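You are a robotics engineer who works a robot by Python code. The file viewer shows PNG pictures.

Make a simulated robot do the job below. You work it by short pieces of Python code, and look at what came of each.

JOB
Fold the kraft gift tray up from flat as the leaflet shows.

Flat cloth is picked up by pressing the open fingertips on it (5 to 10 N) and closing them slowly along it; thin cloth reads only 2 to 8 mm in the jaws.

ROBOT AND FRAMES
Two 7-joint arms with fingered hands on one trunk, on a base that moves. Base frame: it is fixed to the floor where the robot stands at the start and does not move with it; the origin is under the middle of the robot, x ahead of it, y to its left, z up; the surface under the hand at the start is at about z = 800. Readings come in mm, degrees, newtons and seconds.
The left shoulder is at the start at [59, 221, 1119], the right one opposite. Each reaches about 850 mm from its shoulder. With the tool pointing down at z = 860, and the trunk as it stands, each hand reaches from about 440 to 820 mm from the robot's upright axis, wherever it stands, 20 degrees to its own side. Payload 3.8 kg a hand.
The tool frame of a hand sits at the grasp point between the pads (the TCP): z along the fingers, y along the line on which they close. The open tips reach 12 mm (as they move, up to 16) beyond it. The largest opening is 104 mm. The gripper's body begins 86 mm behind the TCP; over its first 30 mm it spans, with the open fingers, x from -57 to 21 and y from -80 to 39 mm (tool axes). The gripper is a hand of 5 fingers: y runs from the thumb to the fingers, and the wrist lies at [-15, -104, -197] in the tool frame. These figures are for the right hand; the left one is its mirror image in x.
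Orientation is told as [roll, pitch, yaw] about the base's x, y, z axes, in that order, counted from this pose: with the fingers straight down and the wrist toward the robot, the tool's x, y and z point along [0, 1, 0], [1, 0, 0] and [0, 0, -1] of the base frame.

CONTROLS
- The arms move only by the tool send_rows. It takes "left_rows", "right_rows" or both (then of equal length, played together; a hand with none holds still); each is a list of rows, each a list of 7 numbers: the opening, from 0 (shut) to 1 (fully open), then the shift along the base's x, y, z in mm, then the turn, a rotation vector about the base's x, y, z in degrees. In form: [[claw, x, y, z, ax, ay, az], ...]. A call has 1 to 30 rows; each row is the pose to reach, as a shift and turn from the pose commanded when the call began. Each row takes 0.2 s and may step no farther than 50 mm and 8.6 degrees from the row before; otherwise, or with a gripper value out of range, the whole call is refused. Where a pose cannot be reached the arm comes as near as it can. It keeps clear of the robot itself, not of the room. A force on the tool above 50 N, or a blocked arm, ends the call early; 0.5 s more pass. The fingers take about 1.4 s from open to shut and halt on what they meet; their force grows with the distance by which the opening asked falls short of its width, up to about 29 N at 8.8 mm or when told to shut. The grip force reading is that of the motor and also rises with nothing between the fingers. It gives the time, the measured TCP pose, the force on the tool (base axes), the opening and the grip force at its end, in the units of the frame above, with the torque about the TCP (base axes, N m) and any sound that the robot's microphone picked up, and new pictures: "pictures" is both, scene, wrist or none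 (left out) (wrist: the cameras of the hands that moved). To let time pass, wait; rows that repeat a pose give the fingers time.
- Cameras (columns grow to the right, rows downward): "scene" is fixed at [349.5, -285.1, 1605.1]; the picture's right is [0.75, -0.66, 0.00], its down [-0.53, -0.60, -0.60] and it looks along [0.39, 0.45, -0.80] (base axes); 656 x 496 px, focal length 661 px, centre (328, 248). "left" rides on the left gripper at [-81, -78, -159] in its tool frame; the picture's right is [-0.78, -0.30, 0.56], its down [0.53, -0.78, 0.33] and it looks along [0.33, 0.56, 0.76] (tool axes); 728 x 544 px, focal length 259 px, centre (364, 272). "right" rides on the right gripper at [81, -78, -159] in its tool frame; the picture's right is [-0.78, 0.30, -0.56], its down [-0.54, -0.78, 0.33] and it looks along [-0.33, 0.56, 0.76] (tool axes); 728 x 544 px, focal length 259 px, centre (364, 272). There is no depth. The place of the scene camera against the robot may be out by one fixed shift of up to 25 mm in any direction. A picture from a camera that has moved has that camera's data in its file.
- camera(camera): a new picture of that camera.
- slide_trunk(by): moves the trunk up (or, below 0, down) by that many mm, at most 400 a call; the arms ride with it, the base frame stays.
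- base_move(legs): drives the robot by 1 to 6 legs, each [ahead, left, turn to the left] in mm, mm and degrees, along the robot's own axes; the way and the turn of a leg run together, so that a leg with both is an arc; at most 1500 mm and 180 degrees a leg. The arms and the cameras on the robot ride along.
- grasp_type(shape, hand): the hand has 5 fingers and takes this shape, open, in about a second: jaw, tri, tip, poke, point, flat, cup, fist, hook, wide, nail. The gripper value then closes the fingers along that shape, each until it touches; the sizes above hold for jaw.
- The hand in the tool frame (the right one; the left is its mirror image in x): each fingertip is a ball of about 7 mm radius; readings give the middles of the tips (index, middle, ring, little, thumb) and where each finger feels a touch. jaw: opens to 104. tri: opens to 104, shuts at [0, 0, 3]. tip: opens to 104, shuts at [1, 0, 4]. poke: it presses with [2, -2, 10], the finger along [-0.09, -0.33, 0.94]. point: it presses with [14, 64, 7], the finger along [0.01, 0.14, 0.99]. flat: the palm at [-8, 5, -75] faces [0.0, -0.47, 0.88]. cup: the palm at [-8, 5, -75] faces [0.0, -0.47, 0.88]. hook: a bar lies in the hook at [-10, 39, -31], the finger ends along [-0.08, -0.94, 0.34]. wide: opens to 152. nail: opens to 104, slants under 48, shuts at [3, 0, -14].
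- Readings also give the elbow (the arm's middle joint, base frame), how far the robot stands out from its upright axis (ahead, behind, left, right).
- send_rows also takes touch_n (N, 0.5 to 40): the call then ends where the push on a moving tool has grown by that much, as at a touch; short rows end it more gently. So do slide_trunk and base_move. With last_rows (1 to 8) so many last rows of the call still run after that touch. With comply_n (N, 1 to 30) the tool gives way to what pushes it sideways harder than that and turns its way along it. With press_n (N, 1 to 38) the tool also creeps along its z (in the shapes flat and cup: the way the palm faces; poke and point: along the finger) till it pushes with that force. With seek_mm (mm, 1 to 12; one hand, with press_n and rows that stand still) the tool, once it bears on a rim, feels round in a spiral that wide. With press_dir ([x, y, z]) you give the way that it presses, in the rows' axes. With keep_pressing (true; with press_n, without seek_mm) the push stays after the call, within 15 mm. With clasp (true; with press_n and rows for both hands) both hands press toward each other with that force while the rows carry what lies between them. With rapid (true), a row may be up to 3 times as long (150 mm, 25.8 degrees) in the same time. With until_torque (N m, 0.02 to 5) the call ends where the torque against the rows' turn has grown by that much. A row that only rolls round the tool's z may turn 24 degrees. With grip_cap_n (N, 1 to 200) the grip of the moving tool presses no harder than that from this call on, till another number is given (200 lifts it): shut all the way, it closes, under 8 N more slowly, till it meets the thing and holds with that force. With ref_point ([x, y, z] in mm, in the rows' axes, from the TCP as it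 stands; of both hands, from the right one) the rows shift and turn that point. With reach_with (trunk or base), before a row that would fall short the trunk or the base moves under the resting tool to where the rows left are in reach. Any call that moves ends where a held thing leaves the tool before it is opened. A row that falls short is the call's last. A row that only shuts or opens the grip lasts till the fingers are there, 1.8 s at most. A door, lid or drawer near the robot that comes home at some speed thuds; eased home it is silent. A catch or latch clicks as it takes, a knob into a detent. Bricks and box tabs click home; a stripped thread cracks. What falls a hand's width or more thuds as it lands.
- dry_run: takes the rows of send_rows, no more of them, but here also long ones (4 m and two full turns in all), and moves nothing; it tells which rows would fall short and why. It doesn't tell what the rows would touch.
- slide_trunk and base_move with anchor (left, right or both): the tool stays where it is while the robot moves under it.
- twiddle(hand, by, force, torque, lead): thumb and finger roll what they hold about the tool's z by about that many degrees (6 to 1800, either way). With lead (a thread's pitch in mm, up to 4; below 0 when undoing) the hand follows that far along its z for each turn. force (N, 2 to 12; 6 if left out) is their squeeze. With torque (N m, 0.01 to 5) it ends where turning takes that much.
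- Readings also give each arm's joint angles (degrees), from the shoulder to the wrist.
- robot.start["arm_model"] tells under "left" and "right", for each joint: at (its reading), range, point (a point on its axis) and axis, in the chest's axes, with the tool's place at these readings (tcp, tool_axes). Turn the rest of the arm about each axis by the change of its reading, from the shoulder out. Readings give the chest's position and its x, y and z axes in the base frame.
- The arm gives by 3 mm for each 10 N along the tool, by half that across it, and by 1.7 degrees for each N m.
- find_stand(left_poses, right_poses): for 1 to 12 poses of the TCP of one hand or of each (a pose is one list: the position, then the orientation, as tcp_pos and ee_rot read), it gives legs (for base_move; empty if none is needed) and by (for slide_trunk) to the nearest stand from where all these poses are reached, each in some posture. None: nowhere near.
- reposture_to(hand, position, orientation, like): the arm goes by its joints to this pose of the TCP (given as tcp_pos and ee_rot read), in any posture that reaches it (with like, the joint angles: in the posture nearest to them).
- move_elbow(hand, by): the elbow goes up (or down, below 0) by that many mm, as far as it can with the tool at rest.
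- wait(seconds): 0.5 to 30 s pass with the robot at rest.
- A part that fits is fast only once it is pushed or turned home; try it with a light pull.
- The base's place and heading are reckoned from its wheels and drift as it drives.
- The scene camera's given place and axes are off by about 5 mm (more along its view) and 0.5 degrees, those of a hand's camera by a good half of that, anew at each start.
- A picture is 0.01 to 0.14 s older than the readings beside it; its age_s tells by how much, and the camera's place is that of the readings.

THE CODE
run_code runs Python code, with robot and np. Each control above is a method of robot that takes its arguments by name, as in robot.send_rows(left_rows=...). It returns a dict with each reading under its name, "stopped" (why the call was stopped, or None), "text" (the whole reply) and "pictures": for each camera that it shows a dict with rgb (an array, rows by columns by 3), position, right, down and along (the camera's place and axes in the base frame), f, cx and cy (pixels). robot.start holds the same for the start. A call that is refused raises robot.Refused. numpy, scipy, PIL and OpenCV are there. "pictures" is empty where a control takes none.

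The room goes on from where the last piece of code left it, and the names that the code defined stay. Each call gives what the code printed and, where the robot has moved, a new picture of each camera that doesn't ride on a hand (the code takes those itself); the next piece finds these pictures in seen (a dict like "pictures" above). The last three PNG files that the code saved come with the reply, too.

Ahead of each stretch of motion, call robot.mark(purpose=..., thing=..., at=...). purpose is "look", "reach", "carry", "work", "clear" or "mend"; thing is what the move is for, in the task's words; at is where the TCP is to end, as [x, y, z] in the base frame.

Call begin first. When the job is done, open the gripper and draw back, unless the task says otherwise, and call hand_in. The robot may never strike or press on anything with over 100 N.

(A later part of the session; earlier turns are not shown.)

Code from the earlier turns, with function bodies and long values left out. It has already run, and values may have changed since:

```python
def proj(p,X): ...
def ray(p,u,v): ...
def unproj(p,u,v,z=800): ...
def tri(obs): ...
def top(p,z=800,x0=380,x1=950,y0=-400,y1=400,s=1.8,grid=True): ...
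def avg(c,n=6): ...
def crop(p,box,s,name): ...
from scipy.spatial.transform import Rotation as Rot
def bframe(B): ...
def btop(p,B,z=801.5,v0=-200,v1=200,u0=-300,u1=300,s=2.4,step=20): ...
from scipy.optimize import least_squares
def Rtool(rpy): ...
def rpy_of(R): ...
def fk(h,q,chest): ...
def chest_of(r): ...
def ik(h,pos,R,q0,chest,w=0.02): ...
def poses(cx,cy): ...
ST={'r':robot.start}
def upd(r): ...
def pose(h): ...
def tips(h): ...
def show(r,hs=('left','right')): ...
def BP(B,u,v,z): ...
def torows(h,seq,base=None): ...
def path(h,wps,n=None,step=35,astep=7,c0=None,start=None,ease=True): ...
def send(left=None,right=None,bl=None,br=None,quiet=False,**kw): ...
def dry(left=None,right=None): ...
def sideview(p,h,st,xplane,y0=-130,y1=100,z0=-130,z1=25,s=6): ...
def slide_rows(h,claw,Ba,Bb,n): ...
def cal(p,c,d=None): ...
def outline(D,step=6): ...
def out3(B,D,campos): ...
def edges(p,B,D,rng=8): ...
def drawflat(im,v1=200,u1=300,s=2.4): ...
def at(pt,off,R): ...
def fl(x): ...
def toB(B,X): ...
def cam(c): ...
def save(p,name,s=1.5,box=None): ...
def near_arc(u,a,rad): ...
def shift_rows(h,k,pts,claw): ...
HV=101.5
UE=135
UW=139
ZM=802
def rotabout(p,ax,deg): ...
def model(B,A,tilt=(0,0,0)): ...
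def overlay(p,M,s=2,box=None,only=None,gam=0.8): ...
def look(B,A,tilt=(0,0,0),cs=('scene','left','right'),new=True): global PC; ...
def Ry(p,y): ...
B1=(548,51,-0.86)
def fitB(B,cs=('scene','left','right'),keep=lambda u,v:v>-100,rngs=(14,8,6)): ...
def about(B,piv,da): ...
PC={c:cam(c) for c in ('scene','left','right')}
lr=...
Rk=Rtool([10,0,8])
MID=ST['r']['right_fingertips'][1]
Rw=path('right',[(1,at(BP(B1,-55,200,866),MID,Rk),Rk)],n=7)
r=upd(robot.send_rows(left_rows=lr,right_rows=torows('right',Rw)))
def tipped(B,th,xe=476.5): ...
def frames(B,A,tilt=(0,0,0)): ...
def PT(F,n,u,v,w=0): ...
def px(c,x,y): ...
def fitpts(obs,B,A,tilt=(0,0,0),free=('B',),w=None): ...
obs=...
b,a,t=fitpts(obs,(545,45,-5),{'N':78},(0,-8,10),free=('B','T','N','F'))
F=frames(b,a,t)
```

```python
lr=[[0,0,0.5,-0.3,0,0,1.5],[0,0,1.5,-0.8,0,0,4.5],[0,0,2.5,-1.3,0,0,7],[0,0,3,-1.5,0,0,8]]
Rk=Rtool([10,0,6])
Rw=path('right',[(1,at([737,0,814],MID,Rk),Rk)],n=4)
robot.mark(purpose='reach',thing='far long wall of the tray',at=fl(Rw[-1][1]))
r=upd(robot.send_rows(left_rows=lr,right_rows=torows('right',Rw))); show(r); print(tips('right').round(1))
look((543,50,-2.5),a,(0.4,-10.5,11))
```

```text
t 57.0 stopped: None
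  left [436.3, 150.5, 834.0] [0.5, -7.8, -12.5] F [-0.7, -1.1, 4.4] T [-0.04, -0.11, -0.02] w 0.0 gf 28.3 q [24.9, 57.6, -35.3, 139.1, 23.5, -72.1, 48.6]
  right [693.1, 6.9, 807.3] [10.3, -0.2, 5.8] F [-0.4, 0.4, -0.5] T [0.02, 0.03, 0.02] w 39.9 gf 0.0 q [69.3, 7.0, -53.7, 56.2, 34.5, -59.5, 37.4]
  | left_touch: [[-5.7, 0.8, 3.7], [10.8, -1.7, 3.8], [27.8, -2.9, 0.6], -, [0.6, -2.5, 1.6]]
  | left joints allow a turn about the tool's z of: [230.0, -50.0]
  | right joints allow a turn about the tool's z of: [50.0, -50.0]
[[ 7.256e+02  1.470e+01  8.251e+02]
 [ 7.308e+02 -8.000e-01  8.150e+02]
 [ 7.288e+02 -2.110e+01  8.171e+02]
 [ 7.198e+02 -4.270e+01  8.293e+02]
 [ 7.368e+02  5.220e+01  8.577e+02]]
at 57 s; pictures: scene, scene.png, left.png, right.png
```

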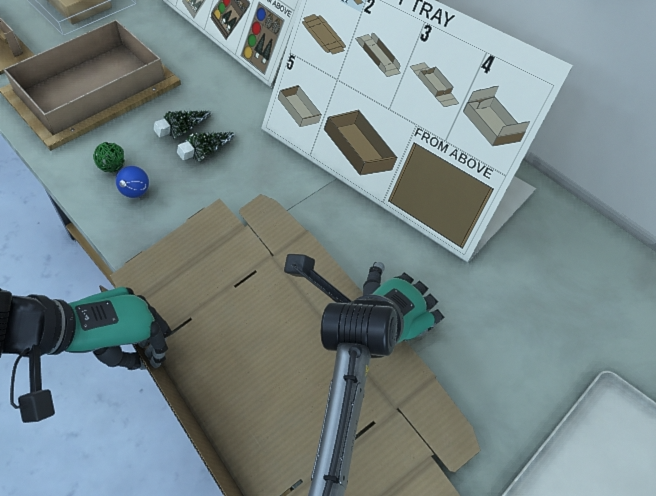

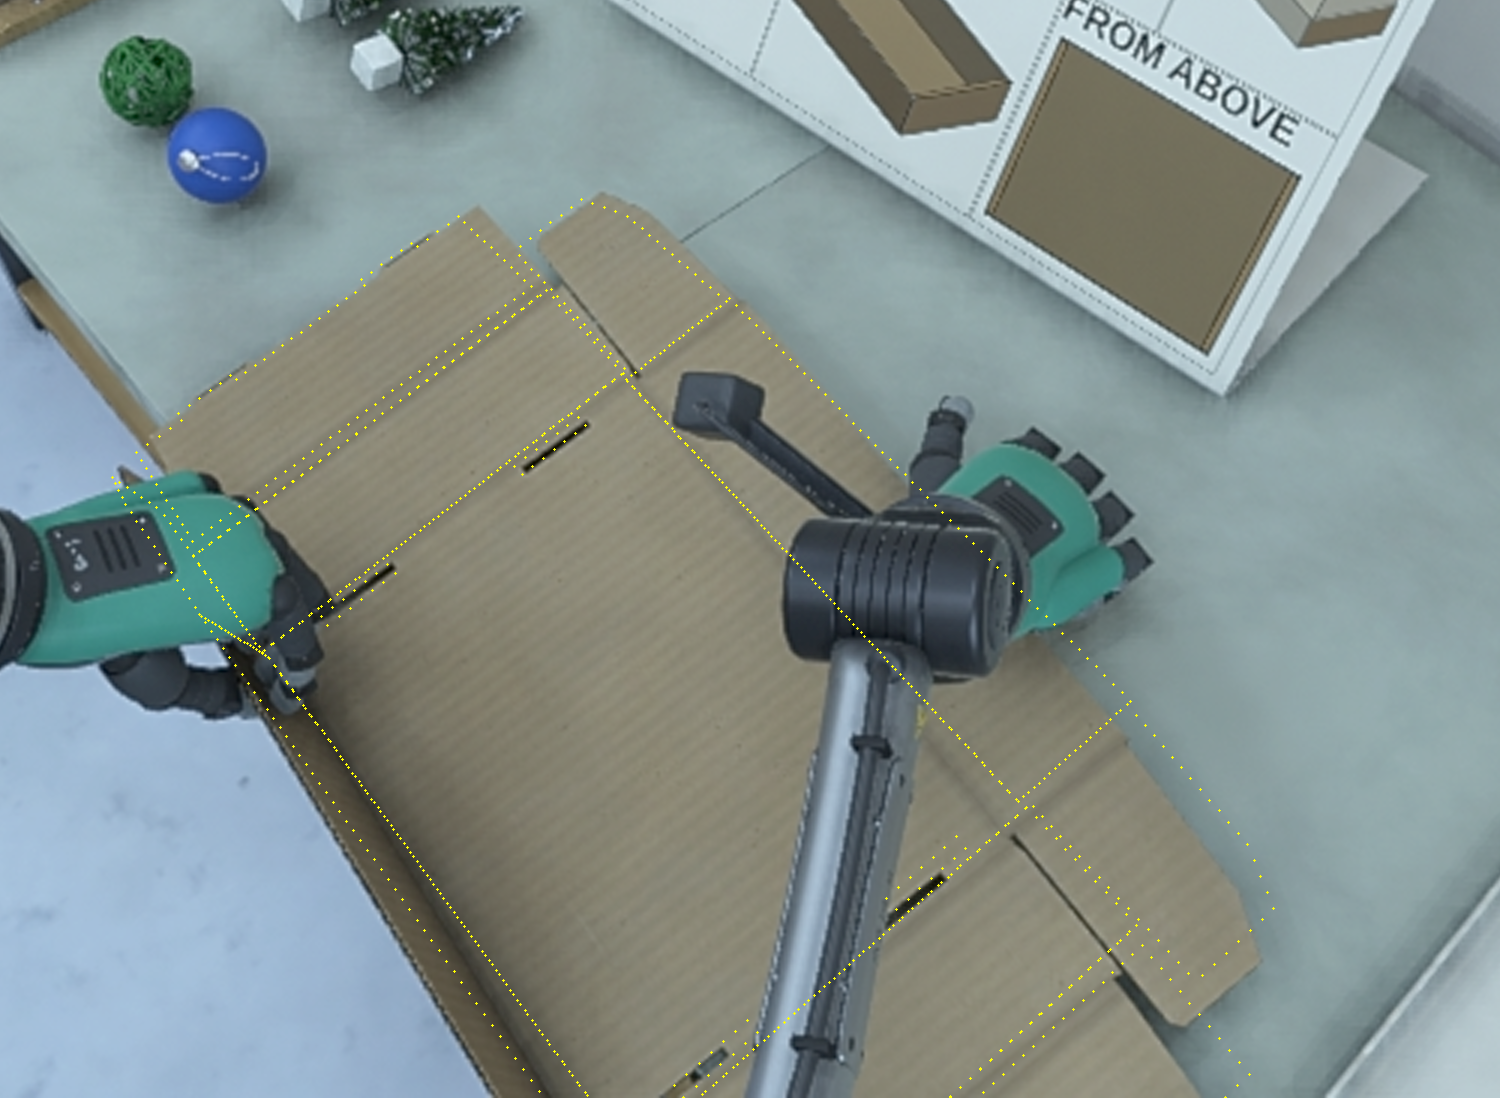

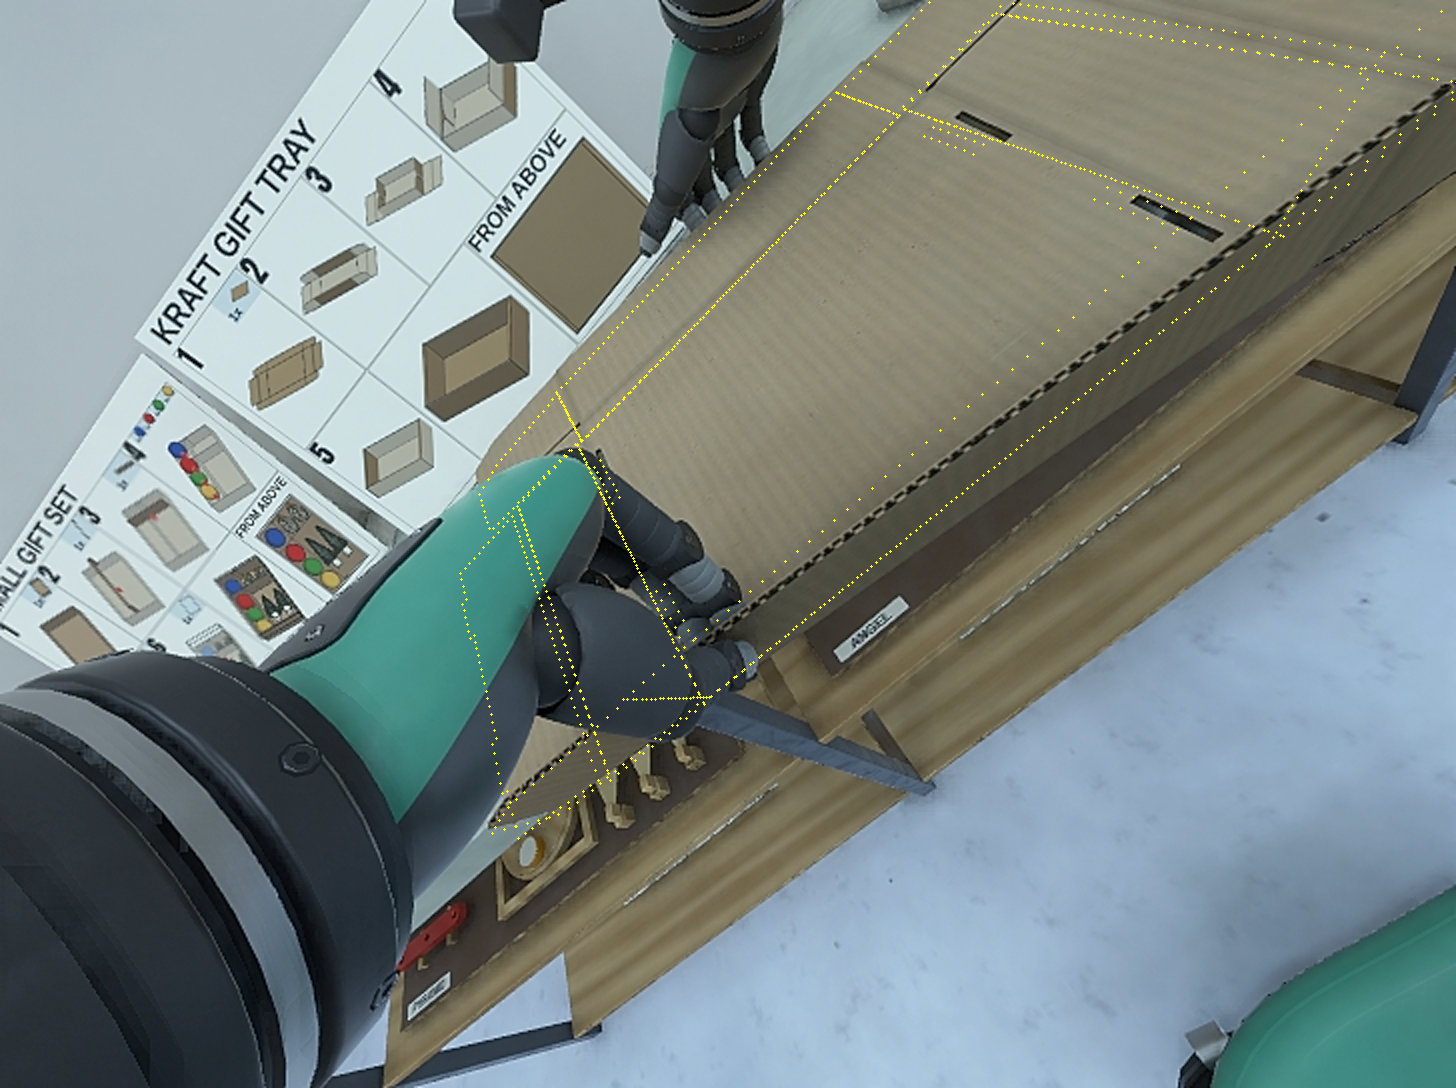

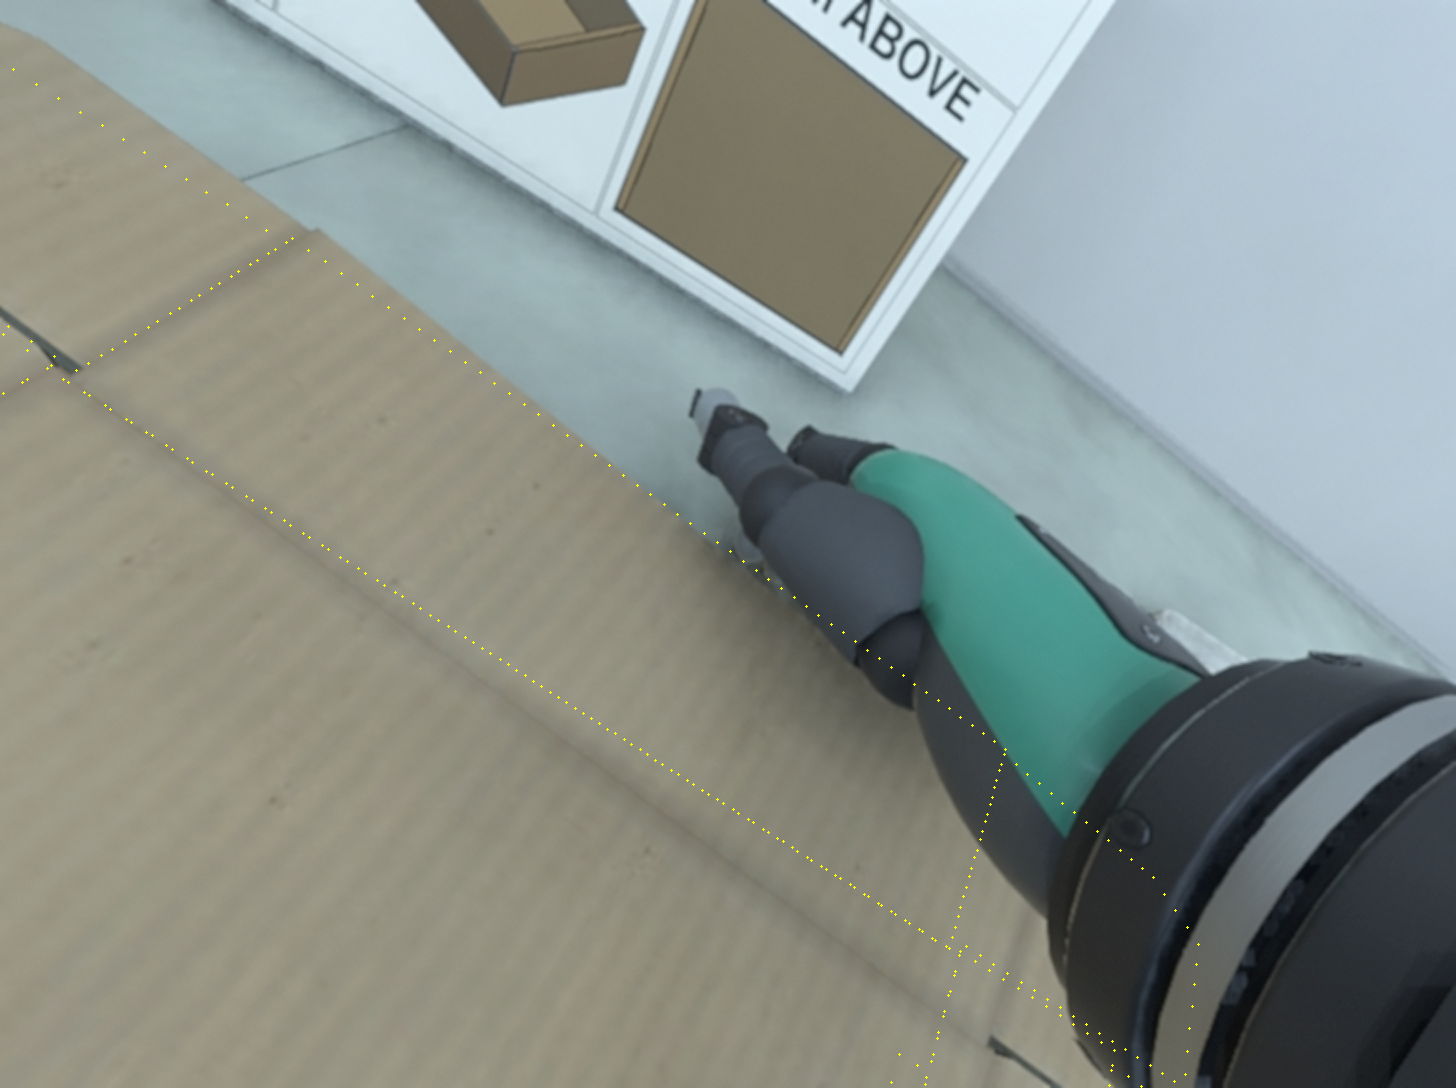

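```python
obs=[('scene','L2',269,95.4,478,206),('scene','FL',232.2,146.3,604,192),('scene','floor',132,73,588,424),('scene','floor',132,36,525,470),('scene','floor',132,-36,394,567),('scene','F',-135,164.2,1128,741),('scene','FR',-232.2,146.3,1261,960),('scene','floor',-135,103,1014,837),('scene','floor',-132,73,943,877),('scene','floor',-132,-36,725,1052),
('left','floor',-135,103,927,90),('left','floor',-132,73,958,116),('left','floor',-132,36,1009,137),('left','floor',-132,-36,1134,199),('left','floor',-132,-73,1219,236),('left','F',-135,164.2,866,59),
('right','floor',135,103,78,372),('right','floor',-135,103,990,1043),('right','F',135,164.2,318,229),('left','N',(135,-164.2),(-135,-164.2),1000,420)]
b,a,t=fitpts(obs,b,a,t,free=('B','T','N'))
F=frames(b,a,t)
for u in (135,0,-30,-75,-135): print(u,PT(F,'F',u,164.2).round(1))
np.set_printoptions(suppress=True)
# where the blank will lie when flat again (pivot on the table's edge)
xe=476.4; Bc=(xe+(b[0]-xe)/np.cos(np.radians(t[1])),b[1],b[2]); print(Bc)
Rk=Rtool([10,0,Bc[2]+8])
tg=BP(Bc,-25,143,814); print(tg)
Rw=path('right',[(1,at(tg,MID,Rk),Rk)],n=4); dry(None,Rw)
```

```text
B [535.4  46.1  -6.1] A {'N': 84.1, 'F': 0.6} tilt [  1.5 -13.2  14.1] rms 0.65 max 1.7
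135 [707.8 163.5 857.5]
0 [694.3  29.2 854.1]
-30 [ 6.913e+02 -6.000e-01  8.533e+02]
-75 [686.8 -45.4 852.1]
-135 [ 680.8 -105.1  850.6]
(np.float64(537.0418395313923), np.float64(46.11699734363917), np.float64(-6.0764789759037345))
[676.59199503   6.1200712  814.        ]
every row is in reach
right fingertips at the last pose, as now bent (base frame): [[673.0, 22.0, 825.0], [677.0, 6.0, 816.0], [673.0, -14.0, 817.0], [664.0, -35.0, 829.0], [686.0, 59.0, 857.0]]
at 57 s; pictures: scene
```

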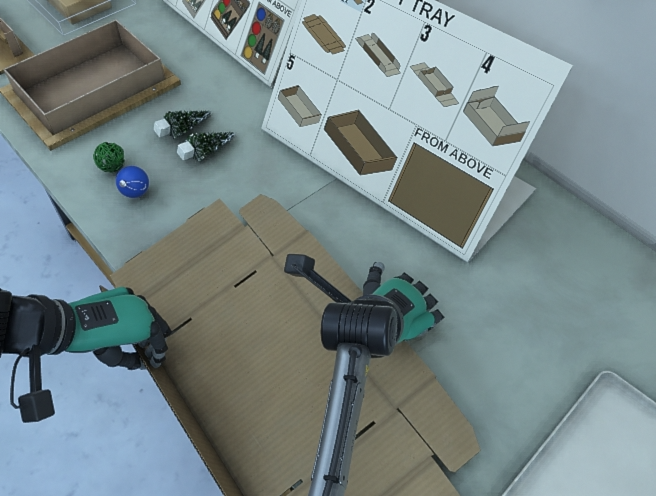

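```python
IDX=ST['r']['right_fingertips'][0]
Rk=Rtool([20,0,Bc[2]+8])
print(((np.array(ST['r']['right_fingertips'])-IDX)@Rtool([20,0,8]).T).round(1))
tg=BP(Bc,-10,148,828)
Rw=path('right',[(1,at(tg+[22,-2,0],IDX,Rtool([18,0,3])),Rtool([18,0,3])),(1,at(tg,IDX,Rk),Rk)],n=5)
lr=[[0,0,0,0.5,0,0,0],[0,0.5,0,1.5,0,0,0],[0,1,0,2.5,0,0,0],[0,1,0,3,0,0,0],[0,1.5,0,4,0,0,0]]
robot.mark(purpose='reach',thing='far long wall of the tray',at=fl(Rw[-1][1]))
r=upd(robot.send_rows(left_rows=lr,right_rows=torows('right',Rw))); show(r); print(toB(Bc,tips('right')).round(1))
look(b,a,(1,-9.5,10))
```

```text
[[  0.    0.    0. ]
 [  5.5 -13.4 -12.7]
 [  4.3 -33.8 -13.9]
 [ -3.6 -57.5  -5.3]
 [ 10.7  32.   38.1]]
t 58.4 stopped: None
  left [437.9, 152.6, 838.5] [0.5, -7.6, -12.5] F [-0.8, 0.3, -0.4] T [-0.01, -0.01, -0.11] w 0.0 gf 28.0 q [25.5, 57.6, -35.0, 139.0, 24.5, -72.5, 48.2]
  right [653.0, 17.1, 809.3] [19.7, 0.1, 1.8] F [1.9, -1.0, -0.2] T [0.05, 0.06, 0.02] w 39.9 gf 0.0 q [61.0, 14.3, -51.6, 74.1, 33.7, -61.0, 49.2]
  | left_touch: [[-6.3, -0.7, 3.4], [11.1, -0.3, 4.0], [27.1, -2.2, -0.3], -, [1.4, -3.8, 1.2]]
  | right_touch: [[10.8, 42.7, -26.1], -, -, [-49.7, 33.9, -47.0], -]
  | left joints allow a turn about the tool's z of: [230.0, -50.0]
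  | right joints allow a turn about the tool's z of: [70.0, -80.0]
[[-10.5 151.1 827.4]
 [-23.9 156.6 814.8]
 [-44.4 155.2 813.7]
 [-68.  147.3 822.4]
 [ 21.7 161.8 865.4]]
at 59 s; pictures: scene, scene.png, left.png, right.png
```

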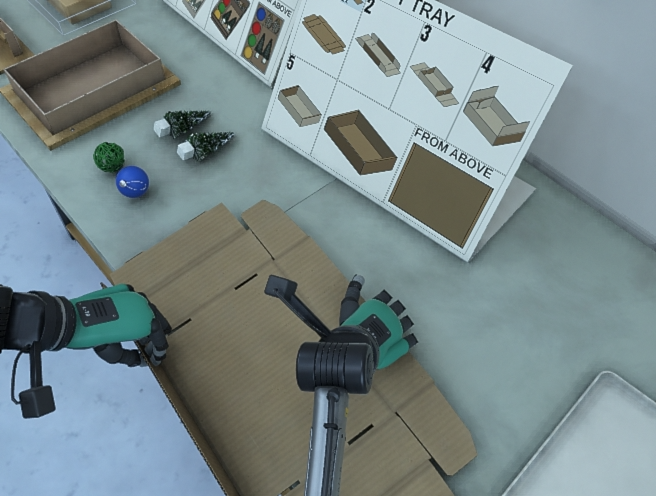

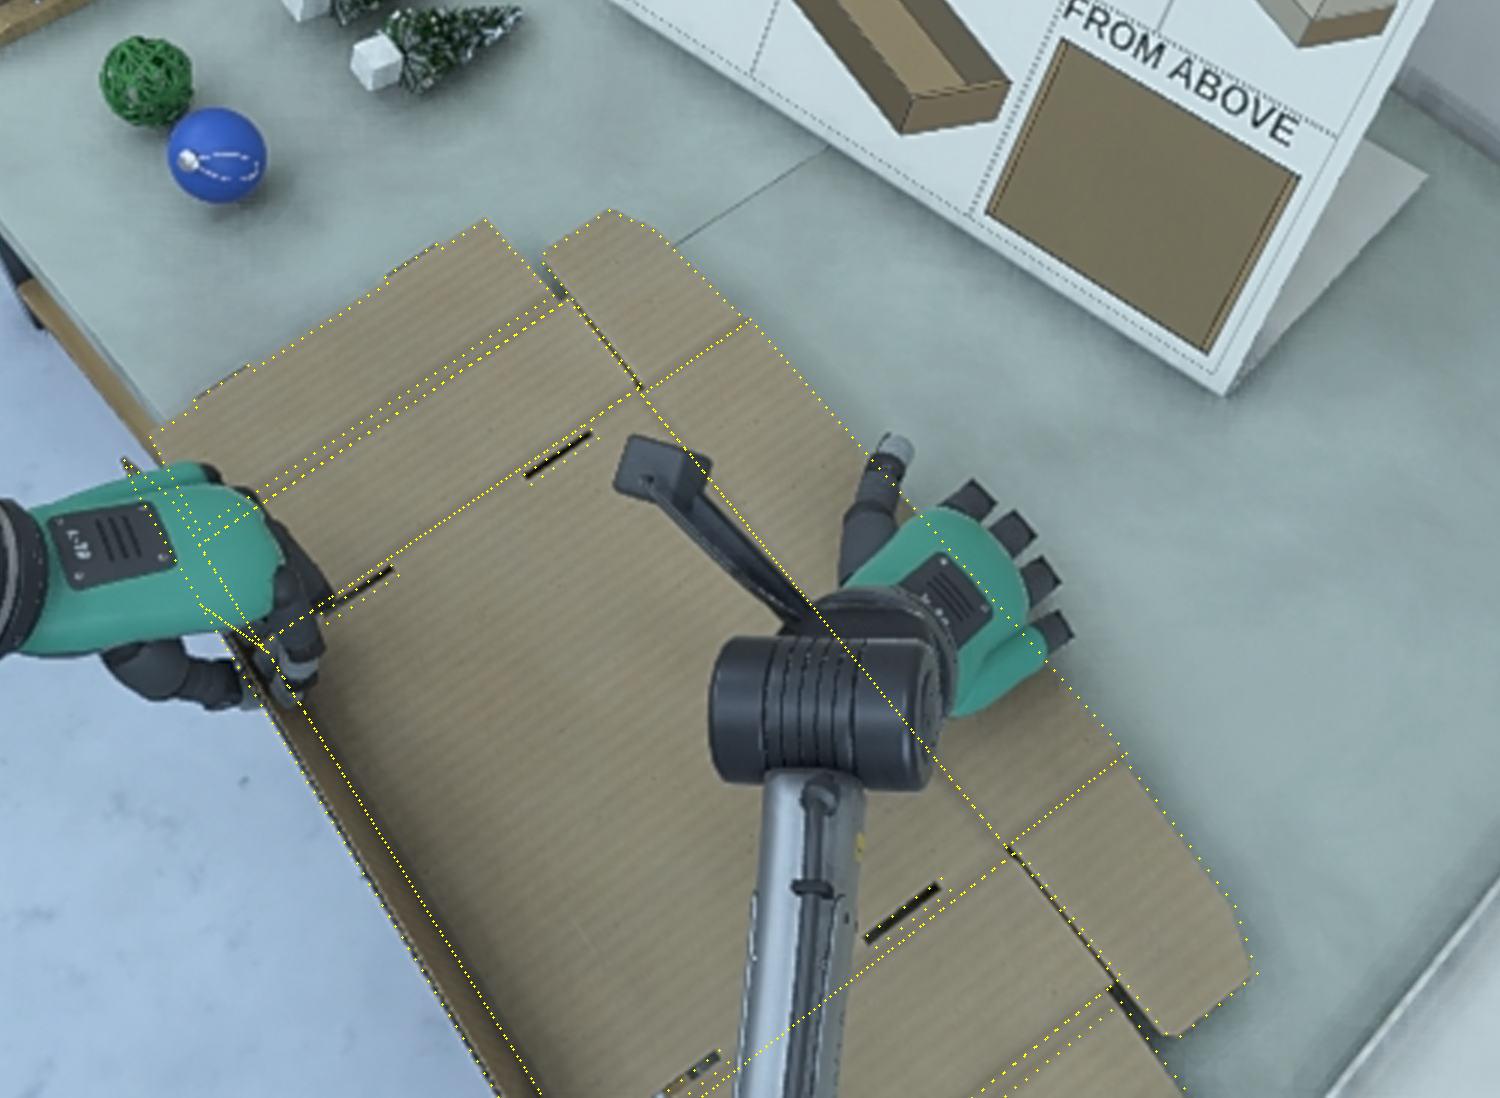

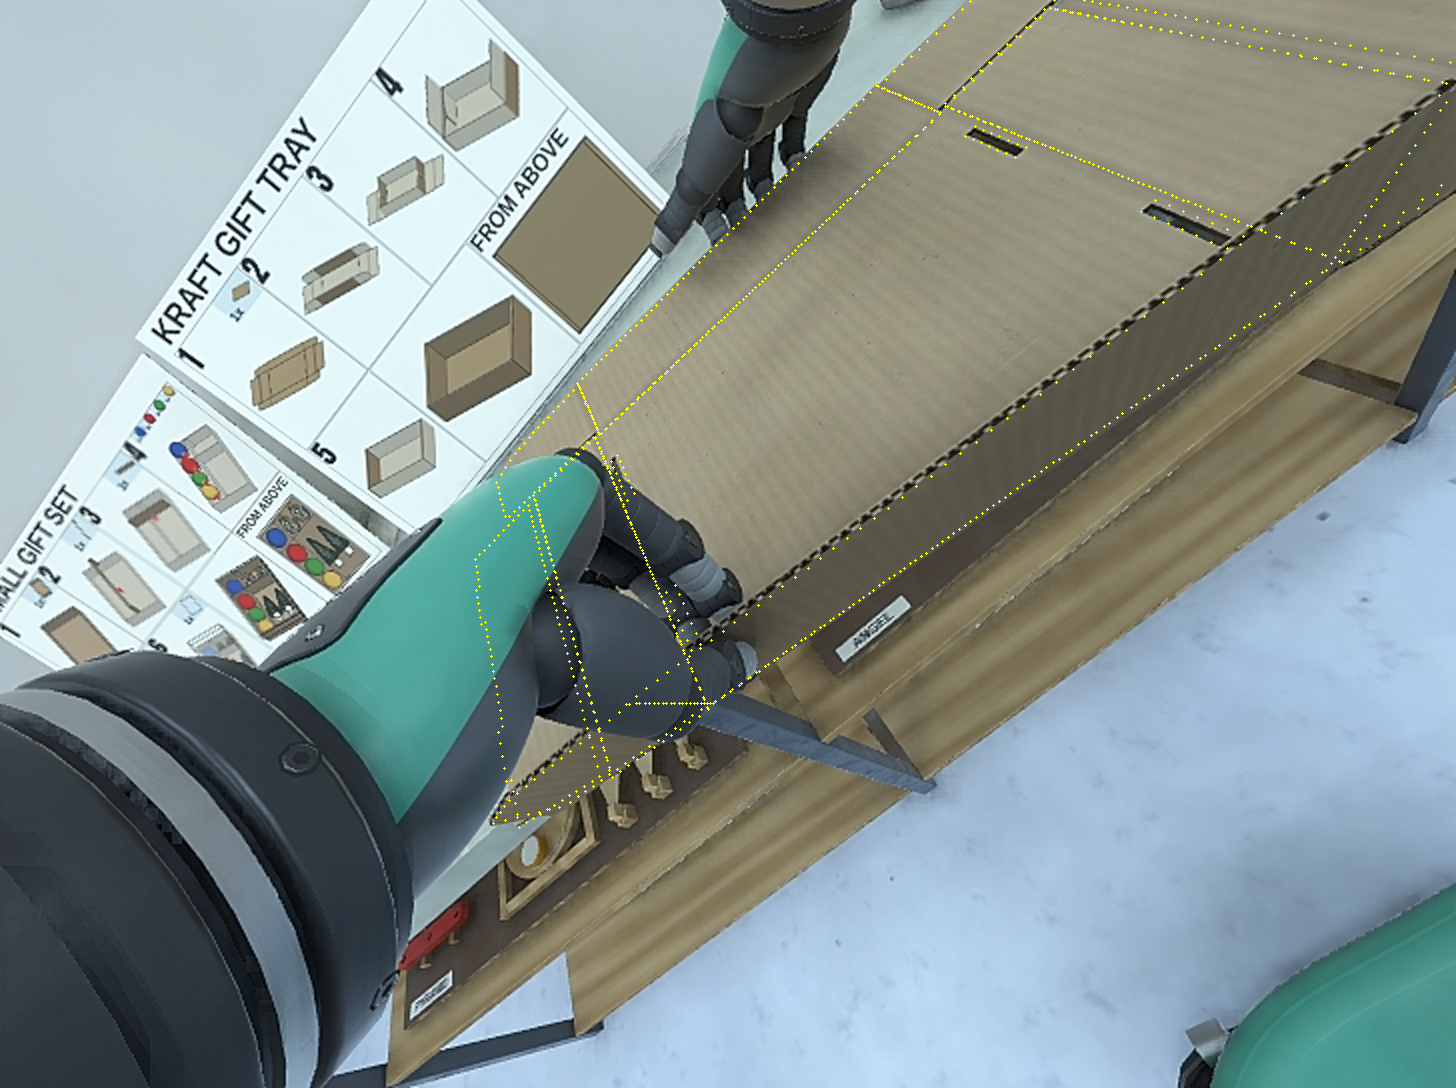

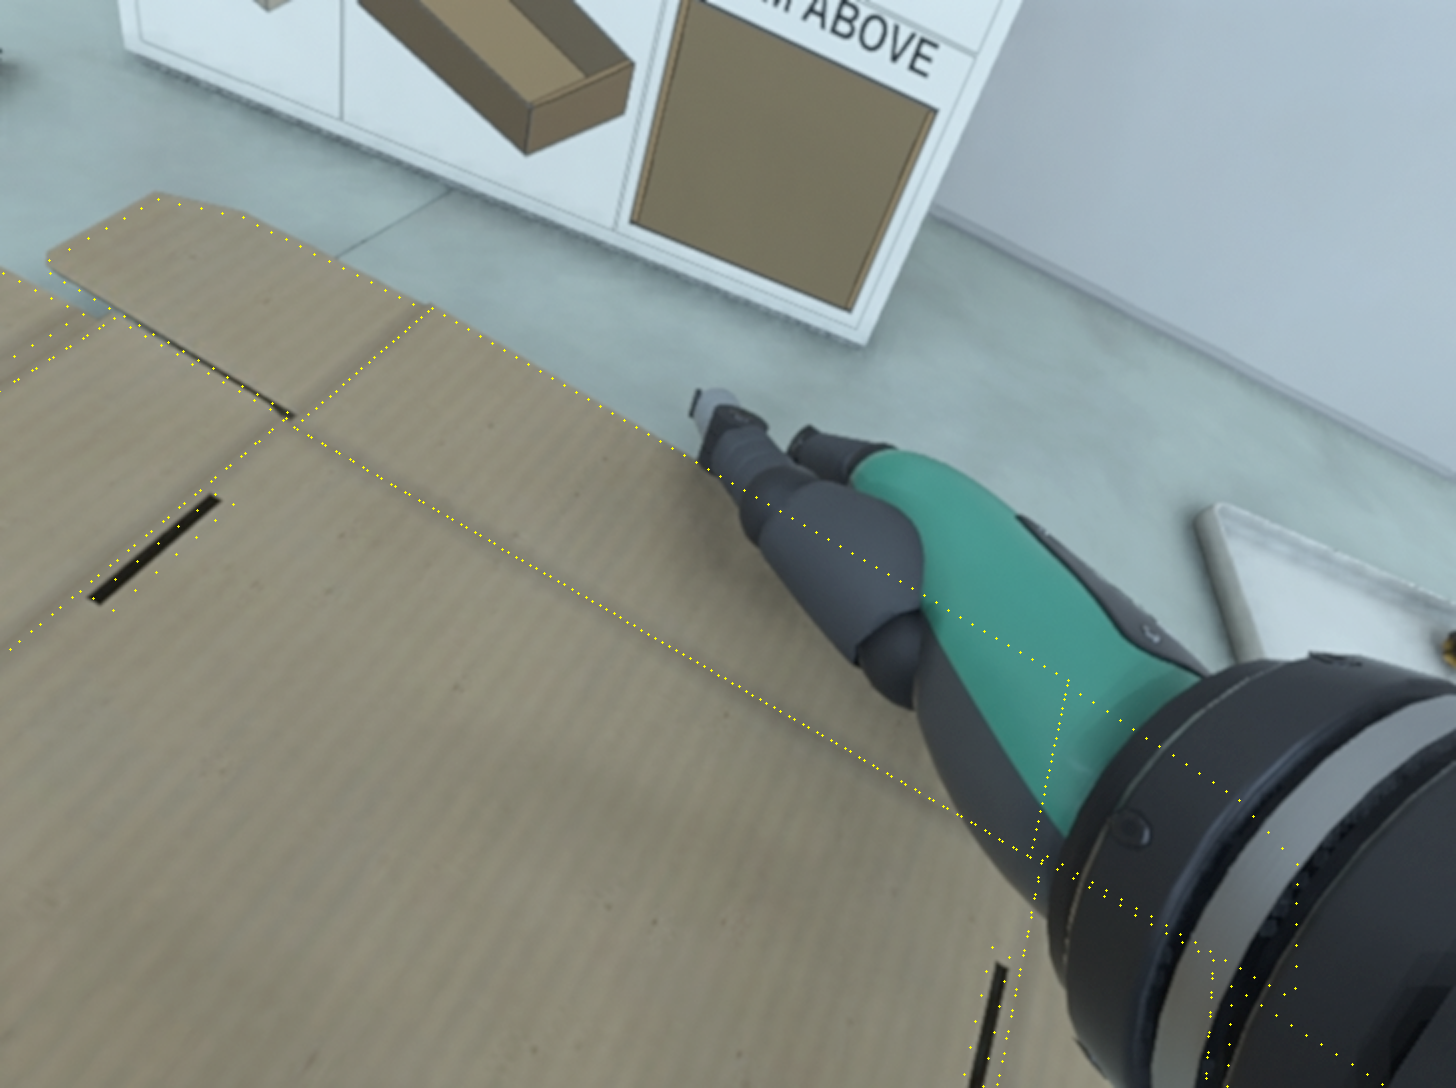

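```python
Bc=(536.5,46.5,-6.1)
p0,R0l=pose('left'); Rh=Ry(0,Bc[2]-55); ph=BP(Bc,80,-12,829)
L=[(0.3,p0,R0l)]+path('left',[(0.42,p0+[-4,0,26],Ry(-7,-16)),(0.3,p0+[22,-3,50],Ry(-4,-28)),(0.12,ph+[-12,2,38],Ry(0,-54)),(0.08,ph,Rh)],c0=0.35,step=28)
print(len(L)); dry(L)
robot.mark(purpose='reach',thing='tray floor (hold down)',at=fl(ph-[0,0,14]))
r=send(L,grip_cap_n=200)
robot.mark(purpose='work',thing='tray floor (hold down)',at=fl(ph-[0,0,14]))
r=upd(robot.send_rows(left_rows=[[.08,0,0,z,0,0,0] for z in(-4,-8,-12,-15,-15,-15)],press_n=28,keep_pressing=True)); show(r)
print(toB(Bc,tips('left')).round(1));print(toB(Bc,tips('right')).round(1))
look(Bc,{'N':83,'F':35})
```

```text
10
every row is in reach
left fingertips at the last pose, as now bent (base frame): [[531.0, 119.0, 826.0], [545.0, 129.0, 825.0], [559.0, 139.0, 829.0], [571.0, 146.0, 841.0], [531.0, 134.0, 827.0]]
t 62.2 stopped: None
  left [533.0, 126.8, 828.6] [-0.7, -0.1, -61.1] F [0.6, 0.4, 0.0] T [0.0, -0.01, -0.04] w 10.1 gf 0.1 q [50.9, 42.2, -41.4, 99.3, 72.3, -70.3, -23.9]
  right [652.0, 18.3, 809.9] [19.8, 0.2, 2.1] F [0.1, 0.4, -0.5] T [-0.01, 0.03, 0.03] w 40.0 gf 0.1 q [61.0, 14.2, -51.6, 74.0, 33.8, -61.0, 49.0]
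  | left joints allow a turn about the tool's z of: [150.0, -110.0]
t 64.0 stopped: None
  left [535.6, 124.1, 816.7] [0.0, -0.9, -60.7] F [-0.3, 2.7, 27.5] T [0.09, 0.05, 0.01] w 8.1 gf 0.1 q [49.6, 41.8, -41.6, 98.4, 71.4, -68.0, -25.0]
  right [650.2, 18.5, 809.8] [20.0, 0.4, 2.1] F [-1.2, -1.0, -6.9] T [-0.02, 0.24, -0.04] w 40.0 gf 0.0 q [60.9, 14.1, -51.5, 73.6, 34.1, -60.9, 48.9]
  | left_mean force: [-0.9, 1.98, 28.44]
  | left_still pressing with: 28
  | left_touch: [[-5.4, 12.4, 11.8], [14.2, 9.7, 10.9], -, -, [-4.4, -14.5, 12.0]]
  | right_mean force: [-0.31, -1.08, -7.4]
  | right_touch: [[9.7, 33.9, -20.0], -, -, -, -]
  | left joints allow a turn about the tool's z of: [150.0, -110.0]
[[ 65.9  -8.  812. ]
 [ 74.    6.3 812.9]
 [ 82.9  19.3 816.8]
 [ 91.1  33.4 828.9]
 [ 87.5 -16.7 813.5]]
[[ -9.6 148.8 827.8]
 [-22.9 154.3 815.1]
 [-43.4 153.1 813.9]
 [-67.1 144.6 822.9]
 [ 22.5 159.6 865.8]]
at 64 s; pictures: scene, scene.png, left.png, right.png
```

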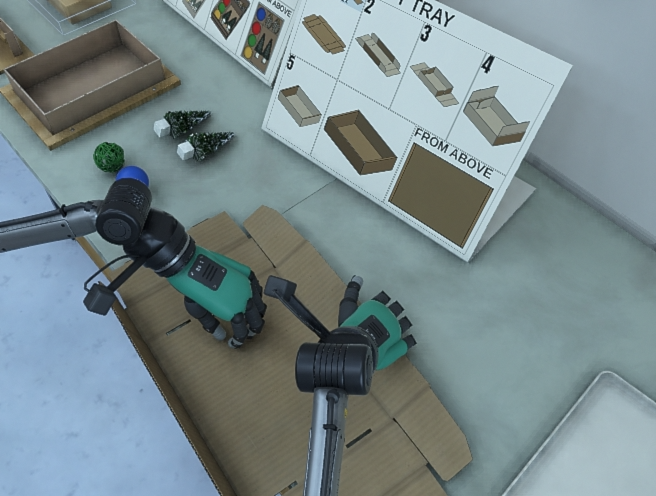

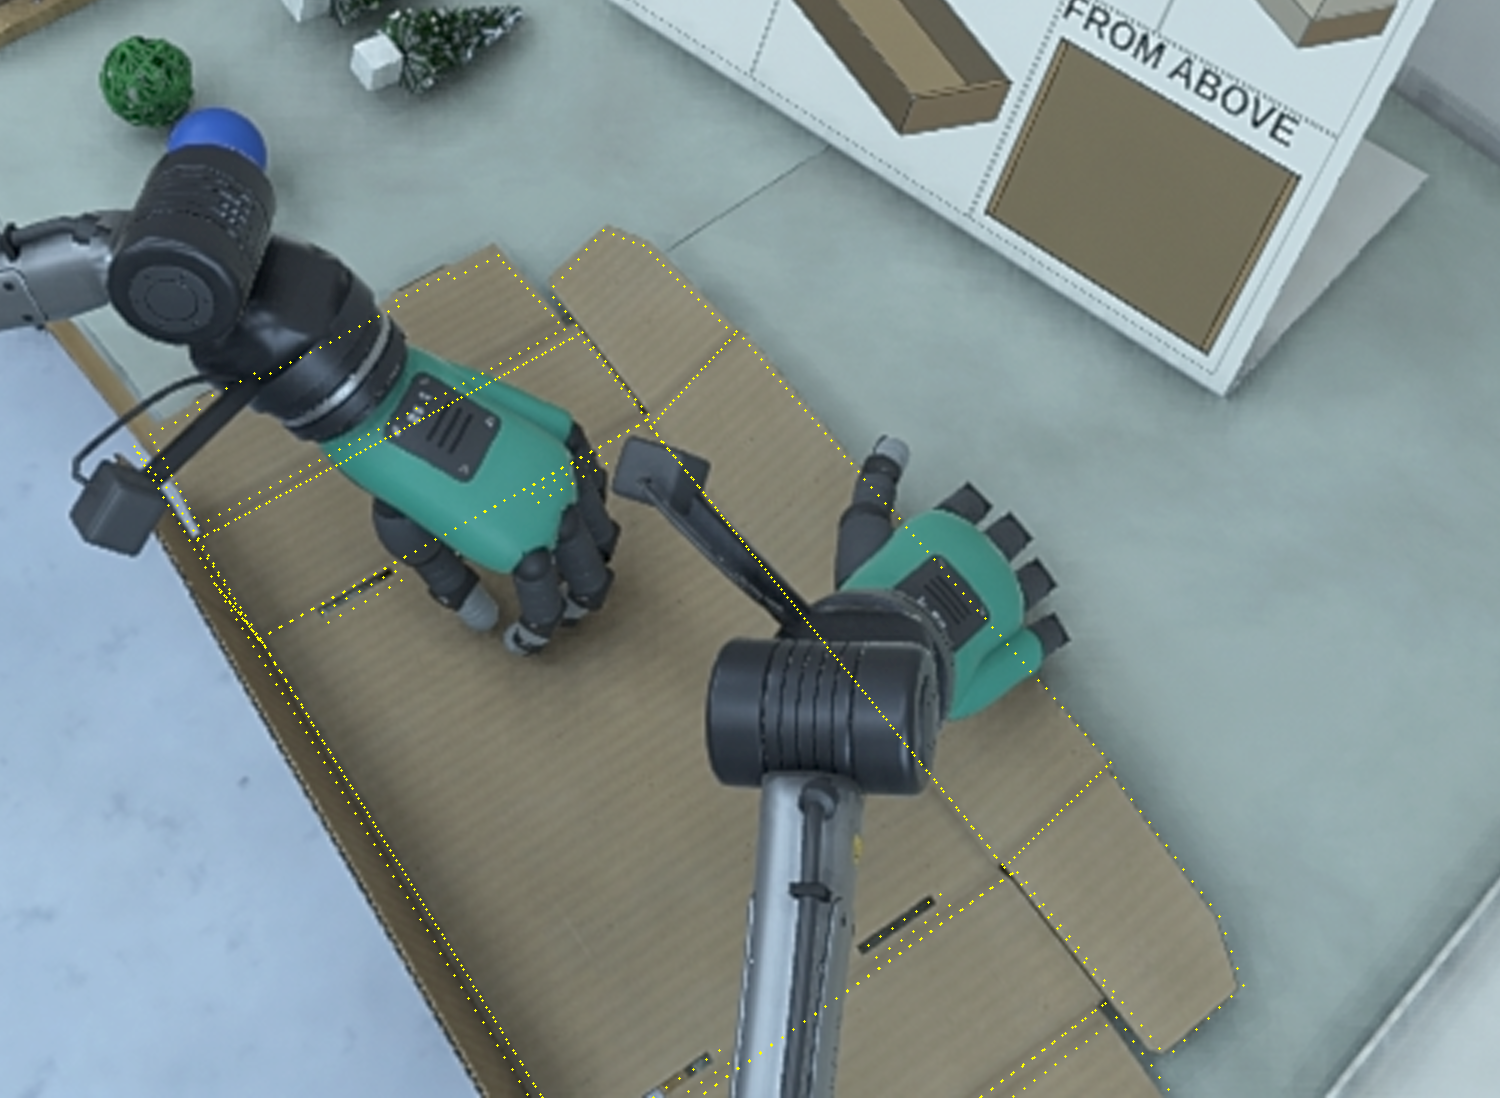

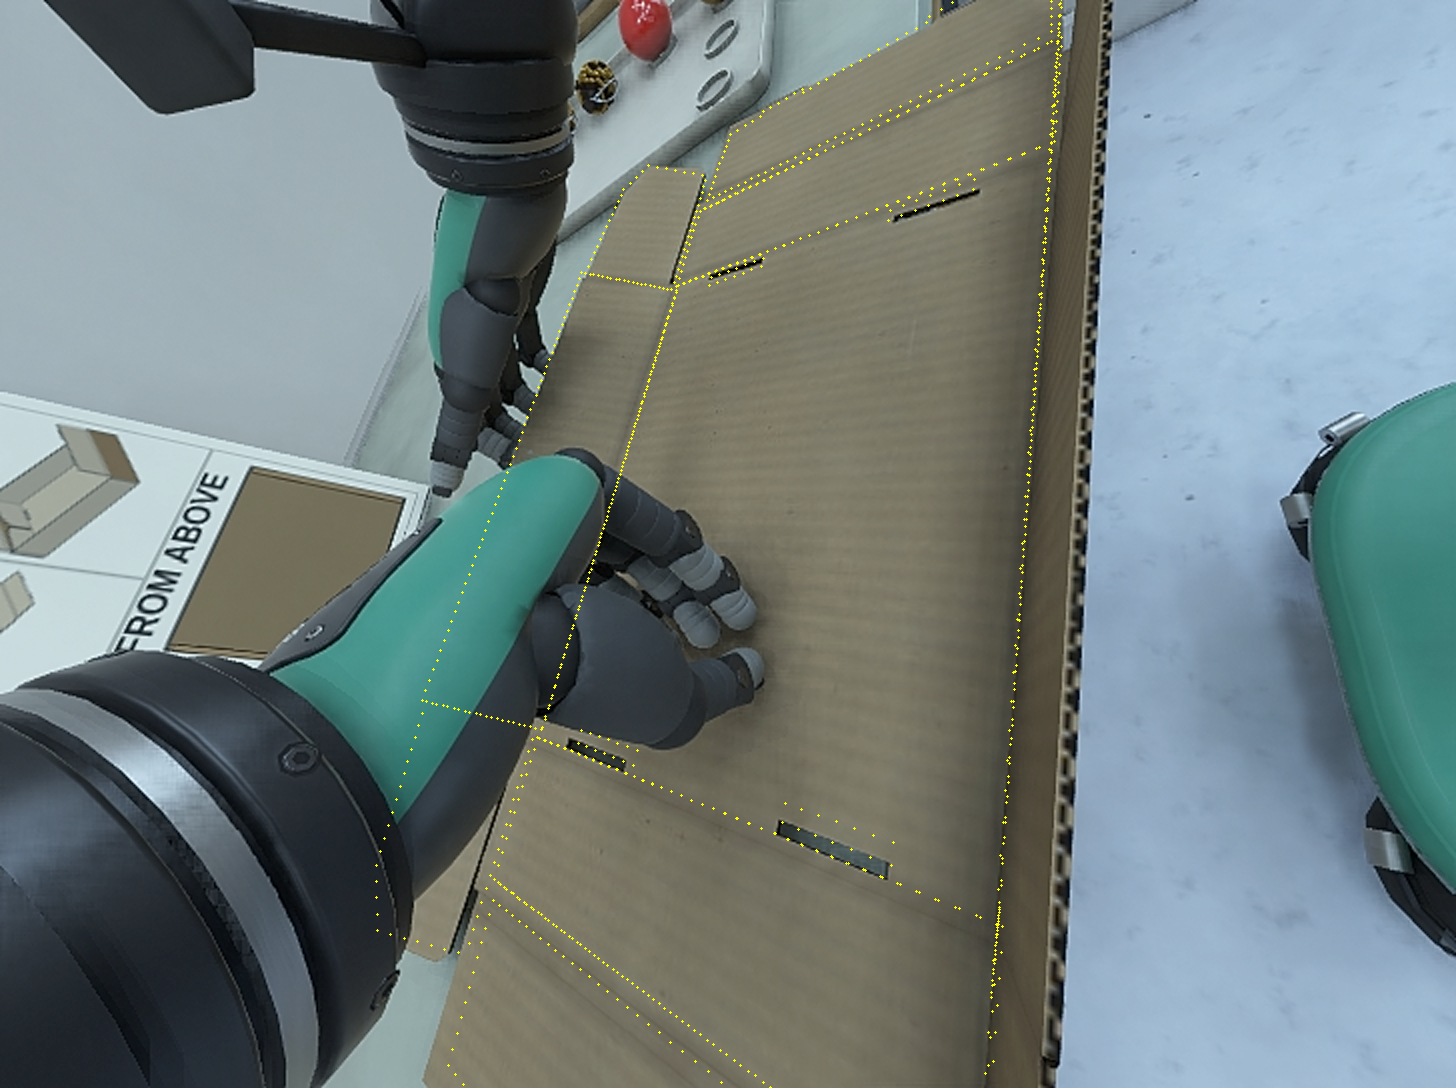

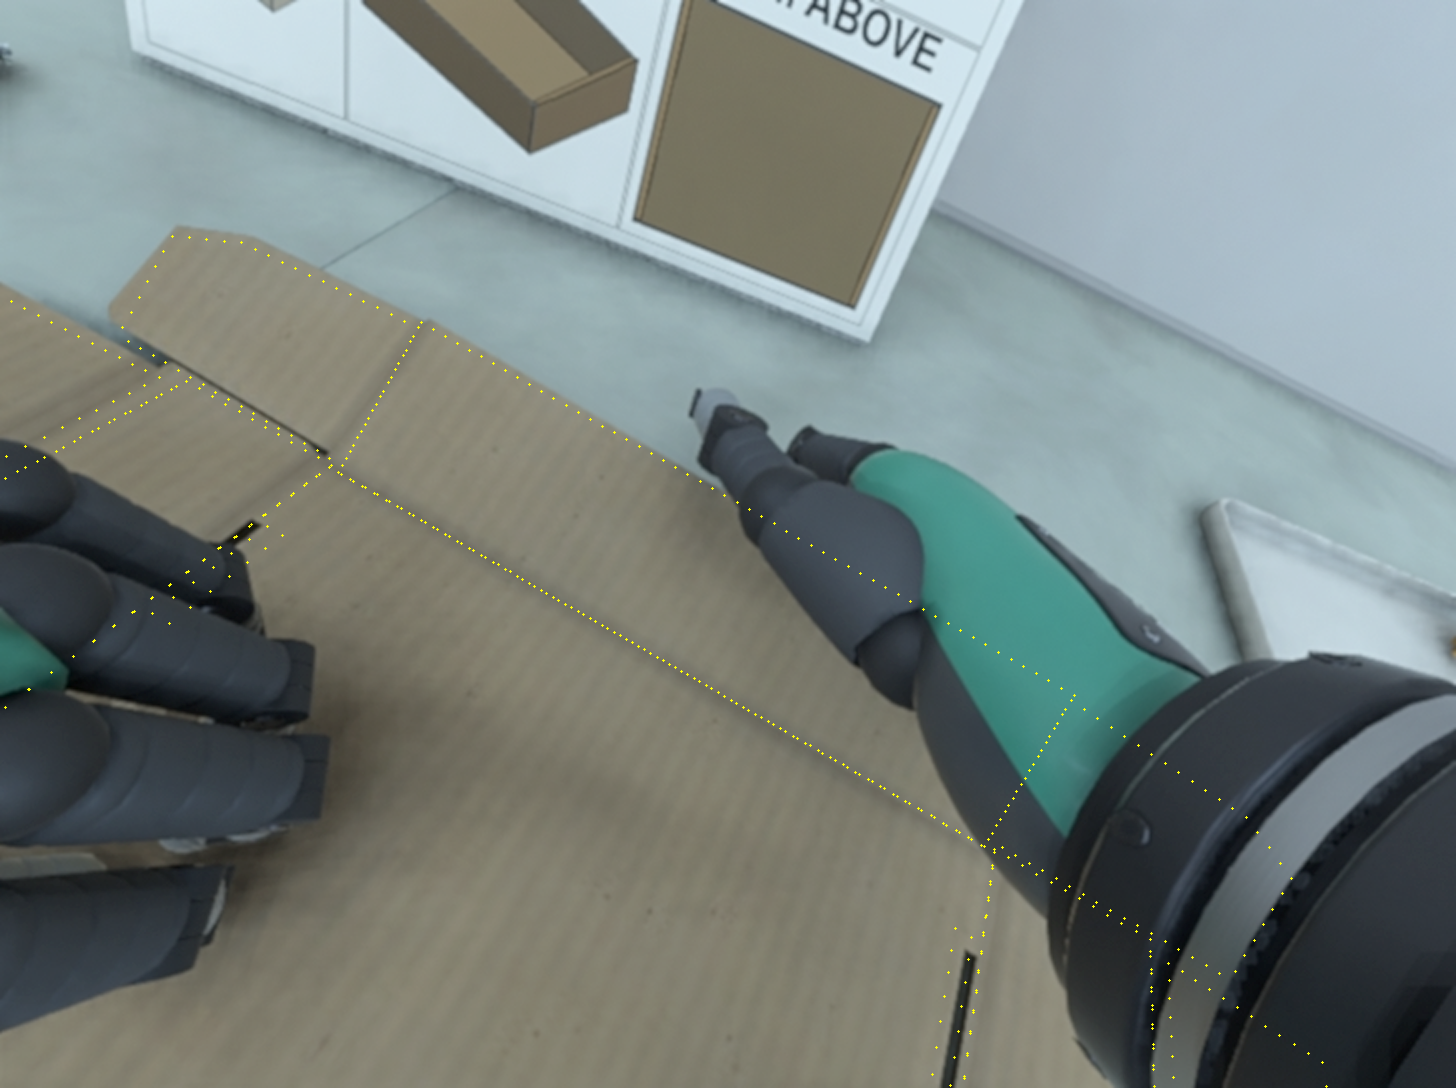

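```python
def far_arc(u,a,rad): return BP(Bc,u,100.5+rad*np.cos(np.radians(a)),802+rad*np.sin(np.radians(a)))
Bc=(536.5,47.5,-6.1)
r=upd(robot.send_rows(left_rows=[[.08,0,0,0,0,0,0]]*2,press_n=34,keep_pressing=True)); show(r)
pts=[far_arc(-12,a,rr) for a,rr in((36,53),(48,52),(63,53),(79,55),(94,57),(105,59),(111,60))]
rows=shift_rows('right',0,pts,1)
print(robot.dry_run(right_rows=rows)['text'])
robot.mark(purpose='work',thing='far long wall of the tray',at=fl(pose('right')[0]+far_arc(-12,124,61)-tips('right')[0]))
r=upd(robot.send_rows(right_rows=rows)); show(r); print(toB(Bc,tips('right')).round(1))
look(Bc,{'N':83,'F':120})
```

```text
t 65.0 stopped: None
  left [533.9, 125.4, 815.6] [0.1, -0.7, -60.7] F [-2.2, 1.4, 30.0] T [0.15, 0.12, 0.02] w 8.7 gf 0.1 q [49.6, 41.8, -41.7, 98.3, 71.3, -68.1, -25.1]
  right [649.9, 18.5, 810.1] [20.0, 0.3, 2.1] F [-0.5, 0.0, -7.8] T [-0.02, 0.23, -0.01] w 39.6 gf 0.0 q [60.9, 14.1, -51.5, 73.6, 34.1, -60.9, 48.9]
  | left_mean force: [-2.11, 2.73, 31.16]
  | left_still pressing with: 34
  | left_touch: [[-10.1, 13.4, 12.1], [8.9, 10.6, 12.0], -, -, [-3.9, -13.1, 11.7]]
  | right_mean force: [-0.43, -0.88, -8.54]
  | right_touch: [[9.5, 31.6, -20.1], -, -, -, -]
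  | left joints allow a turn about the tool's z of: [150.0, -140.0]
every row is in reach
right fingertips at the last pose, as now bent (base frame): [[617.0, 28.0, 857.0], [621.0, 12.0, 844.0], [617.0, -7.0, 842.0], [607.0, -30.0, 851.0], [631.0, 57.0, 894.0]]
t 67.0 stopped: None
  left [533.2, 126.3, 813.0] [-0.1, -0.5, -60.9] F [-4.5, 5.1, 32.2] T [0.2, 0.31, -0.07] w 10.9 gf 7.6 q [49.4, 41.8, -41.8, 98.0, 71.4, -68.0, -25.5]
  right [583.8, 24.8, 843.5] [20.2, -0.3, 2.3] F [4.8, -0.5, 0.2] T [-0.01, 0.01, 0.18] w 39.7 gf 0.0 q [55.7, 20.2, -50.8, 94.6, 30.5, -70.8, 57.2]
  | left_still pressing with: 34
  | left_touch: [[-9.3, 5.9, 9.6], [6.8, 5.4, 9.7], -, -, [-4.9, -8.7, 9.7]]
  | right_touch: [[12.8, 26.9, -10.7], -, -, [-49.2, 18.3, -25.4], -]
  | right joints allow a turn about the tool's z of: [110.0, -120.0]
[[-12.   79.7 862.1]
 [-24.6  87.7 849.2]
 [-45.1  86.5 847.9]
 [-67.5  79.  857. ]
 [ 20.6  92.2 900.2]]
at 67 s; pictures: scene, scene.png, left.png, right.png
```

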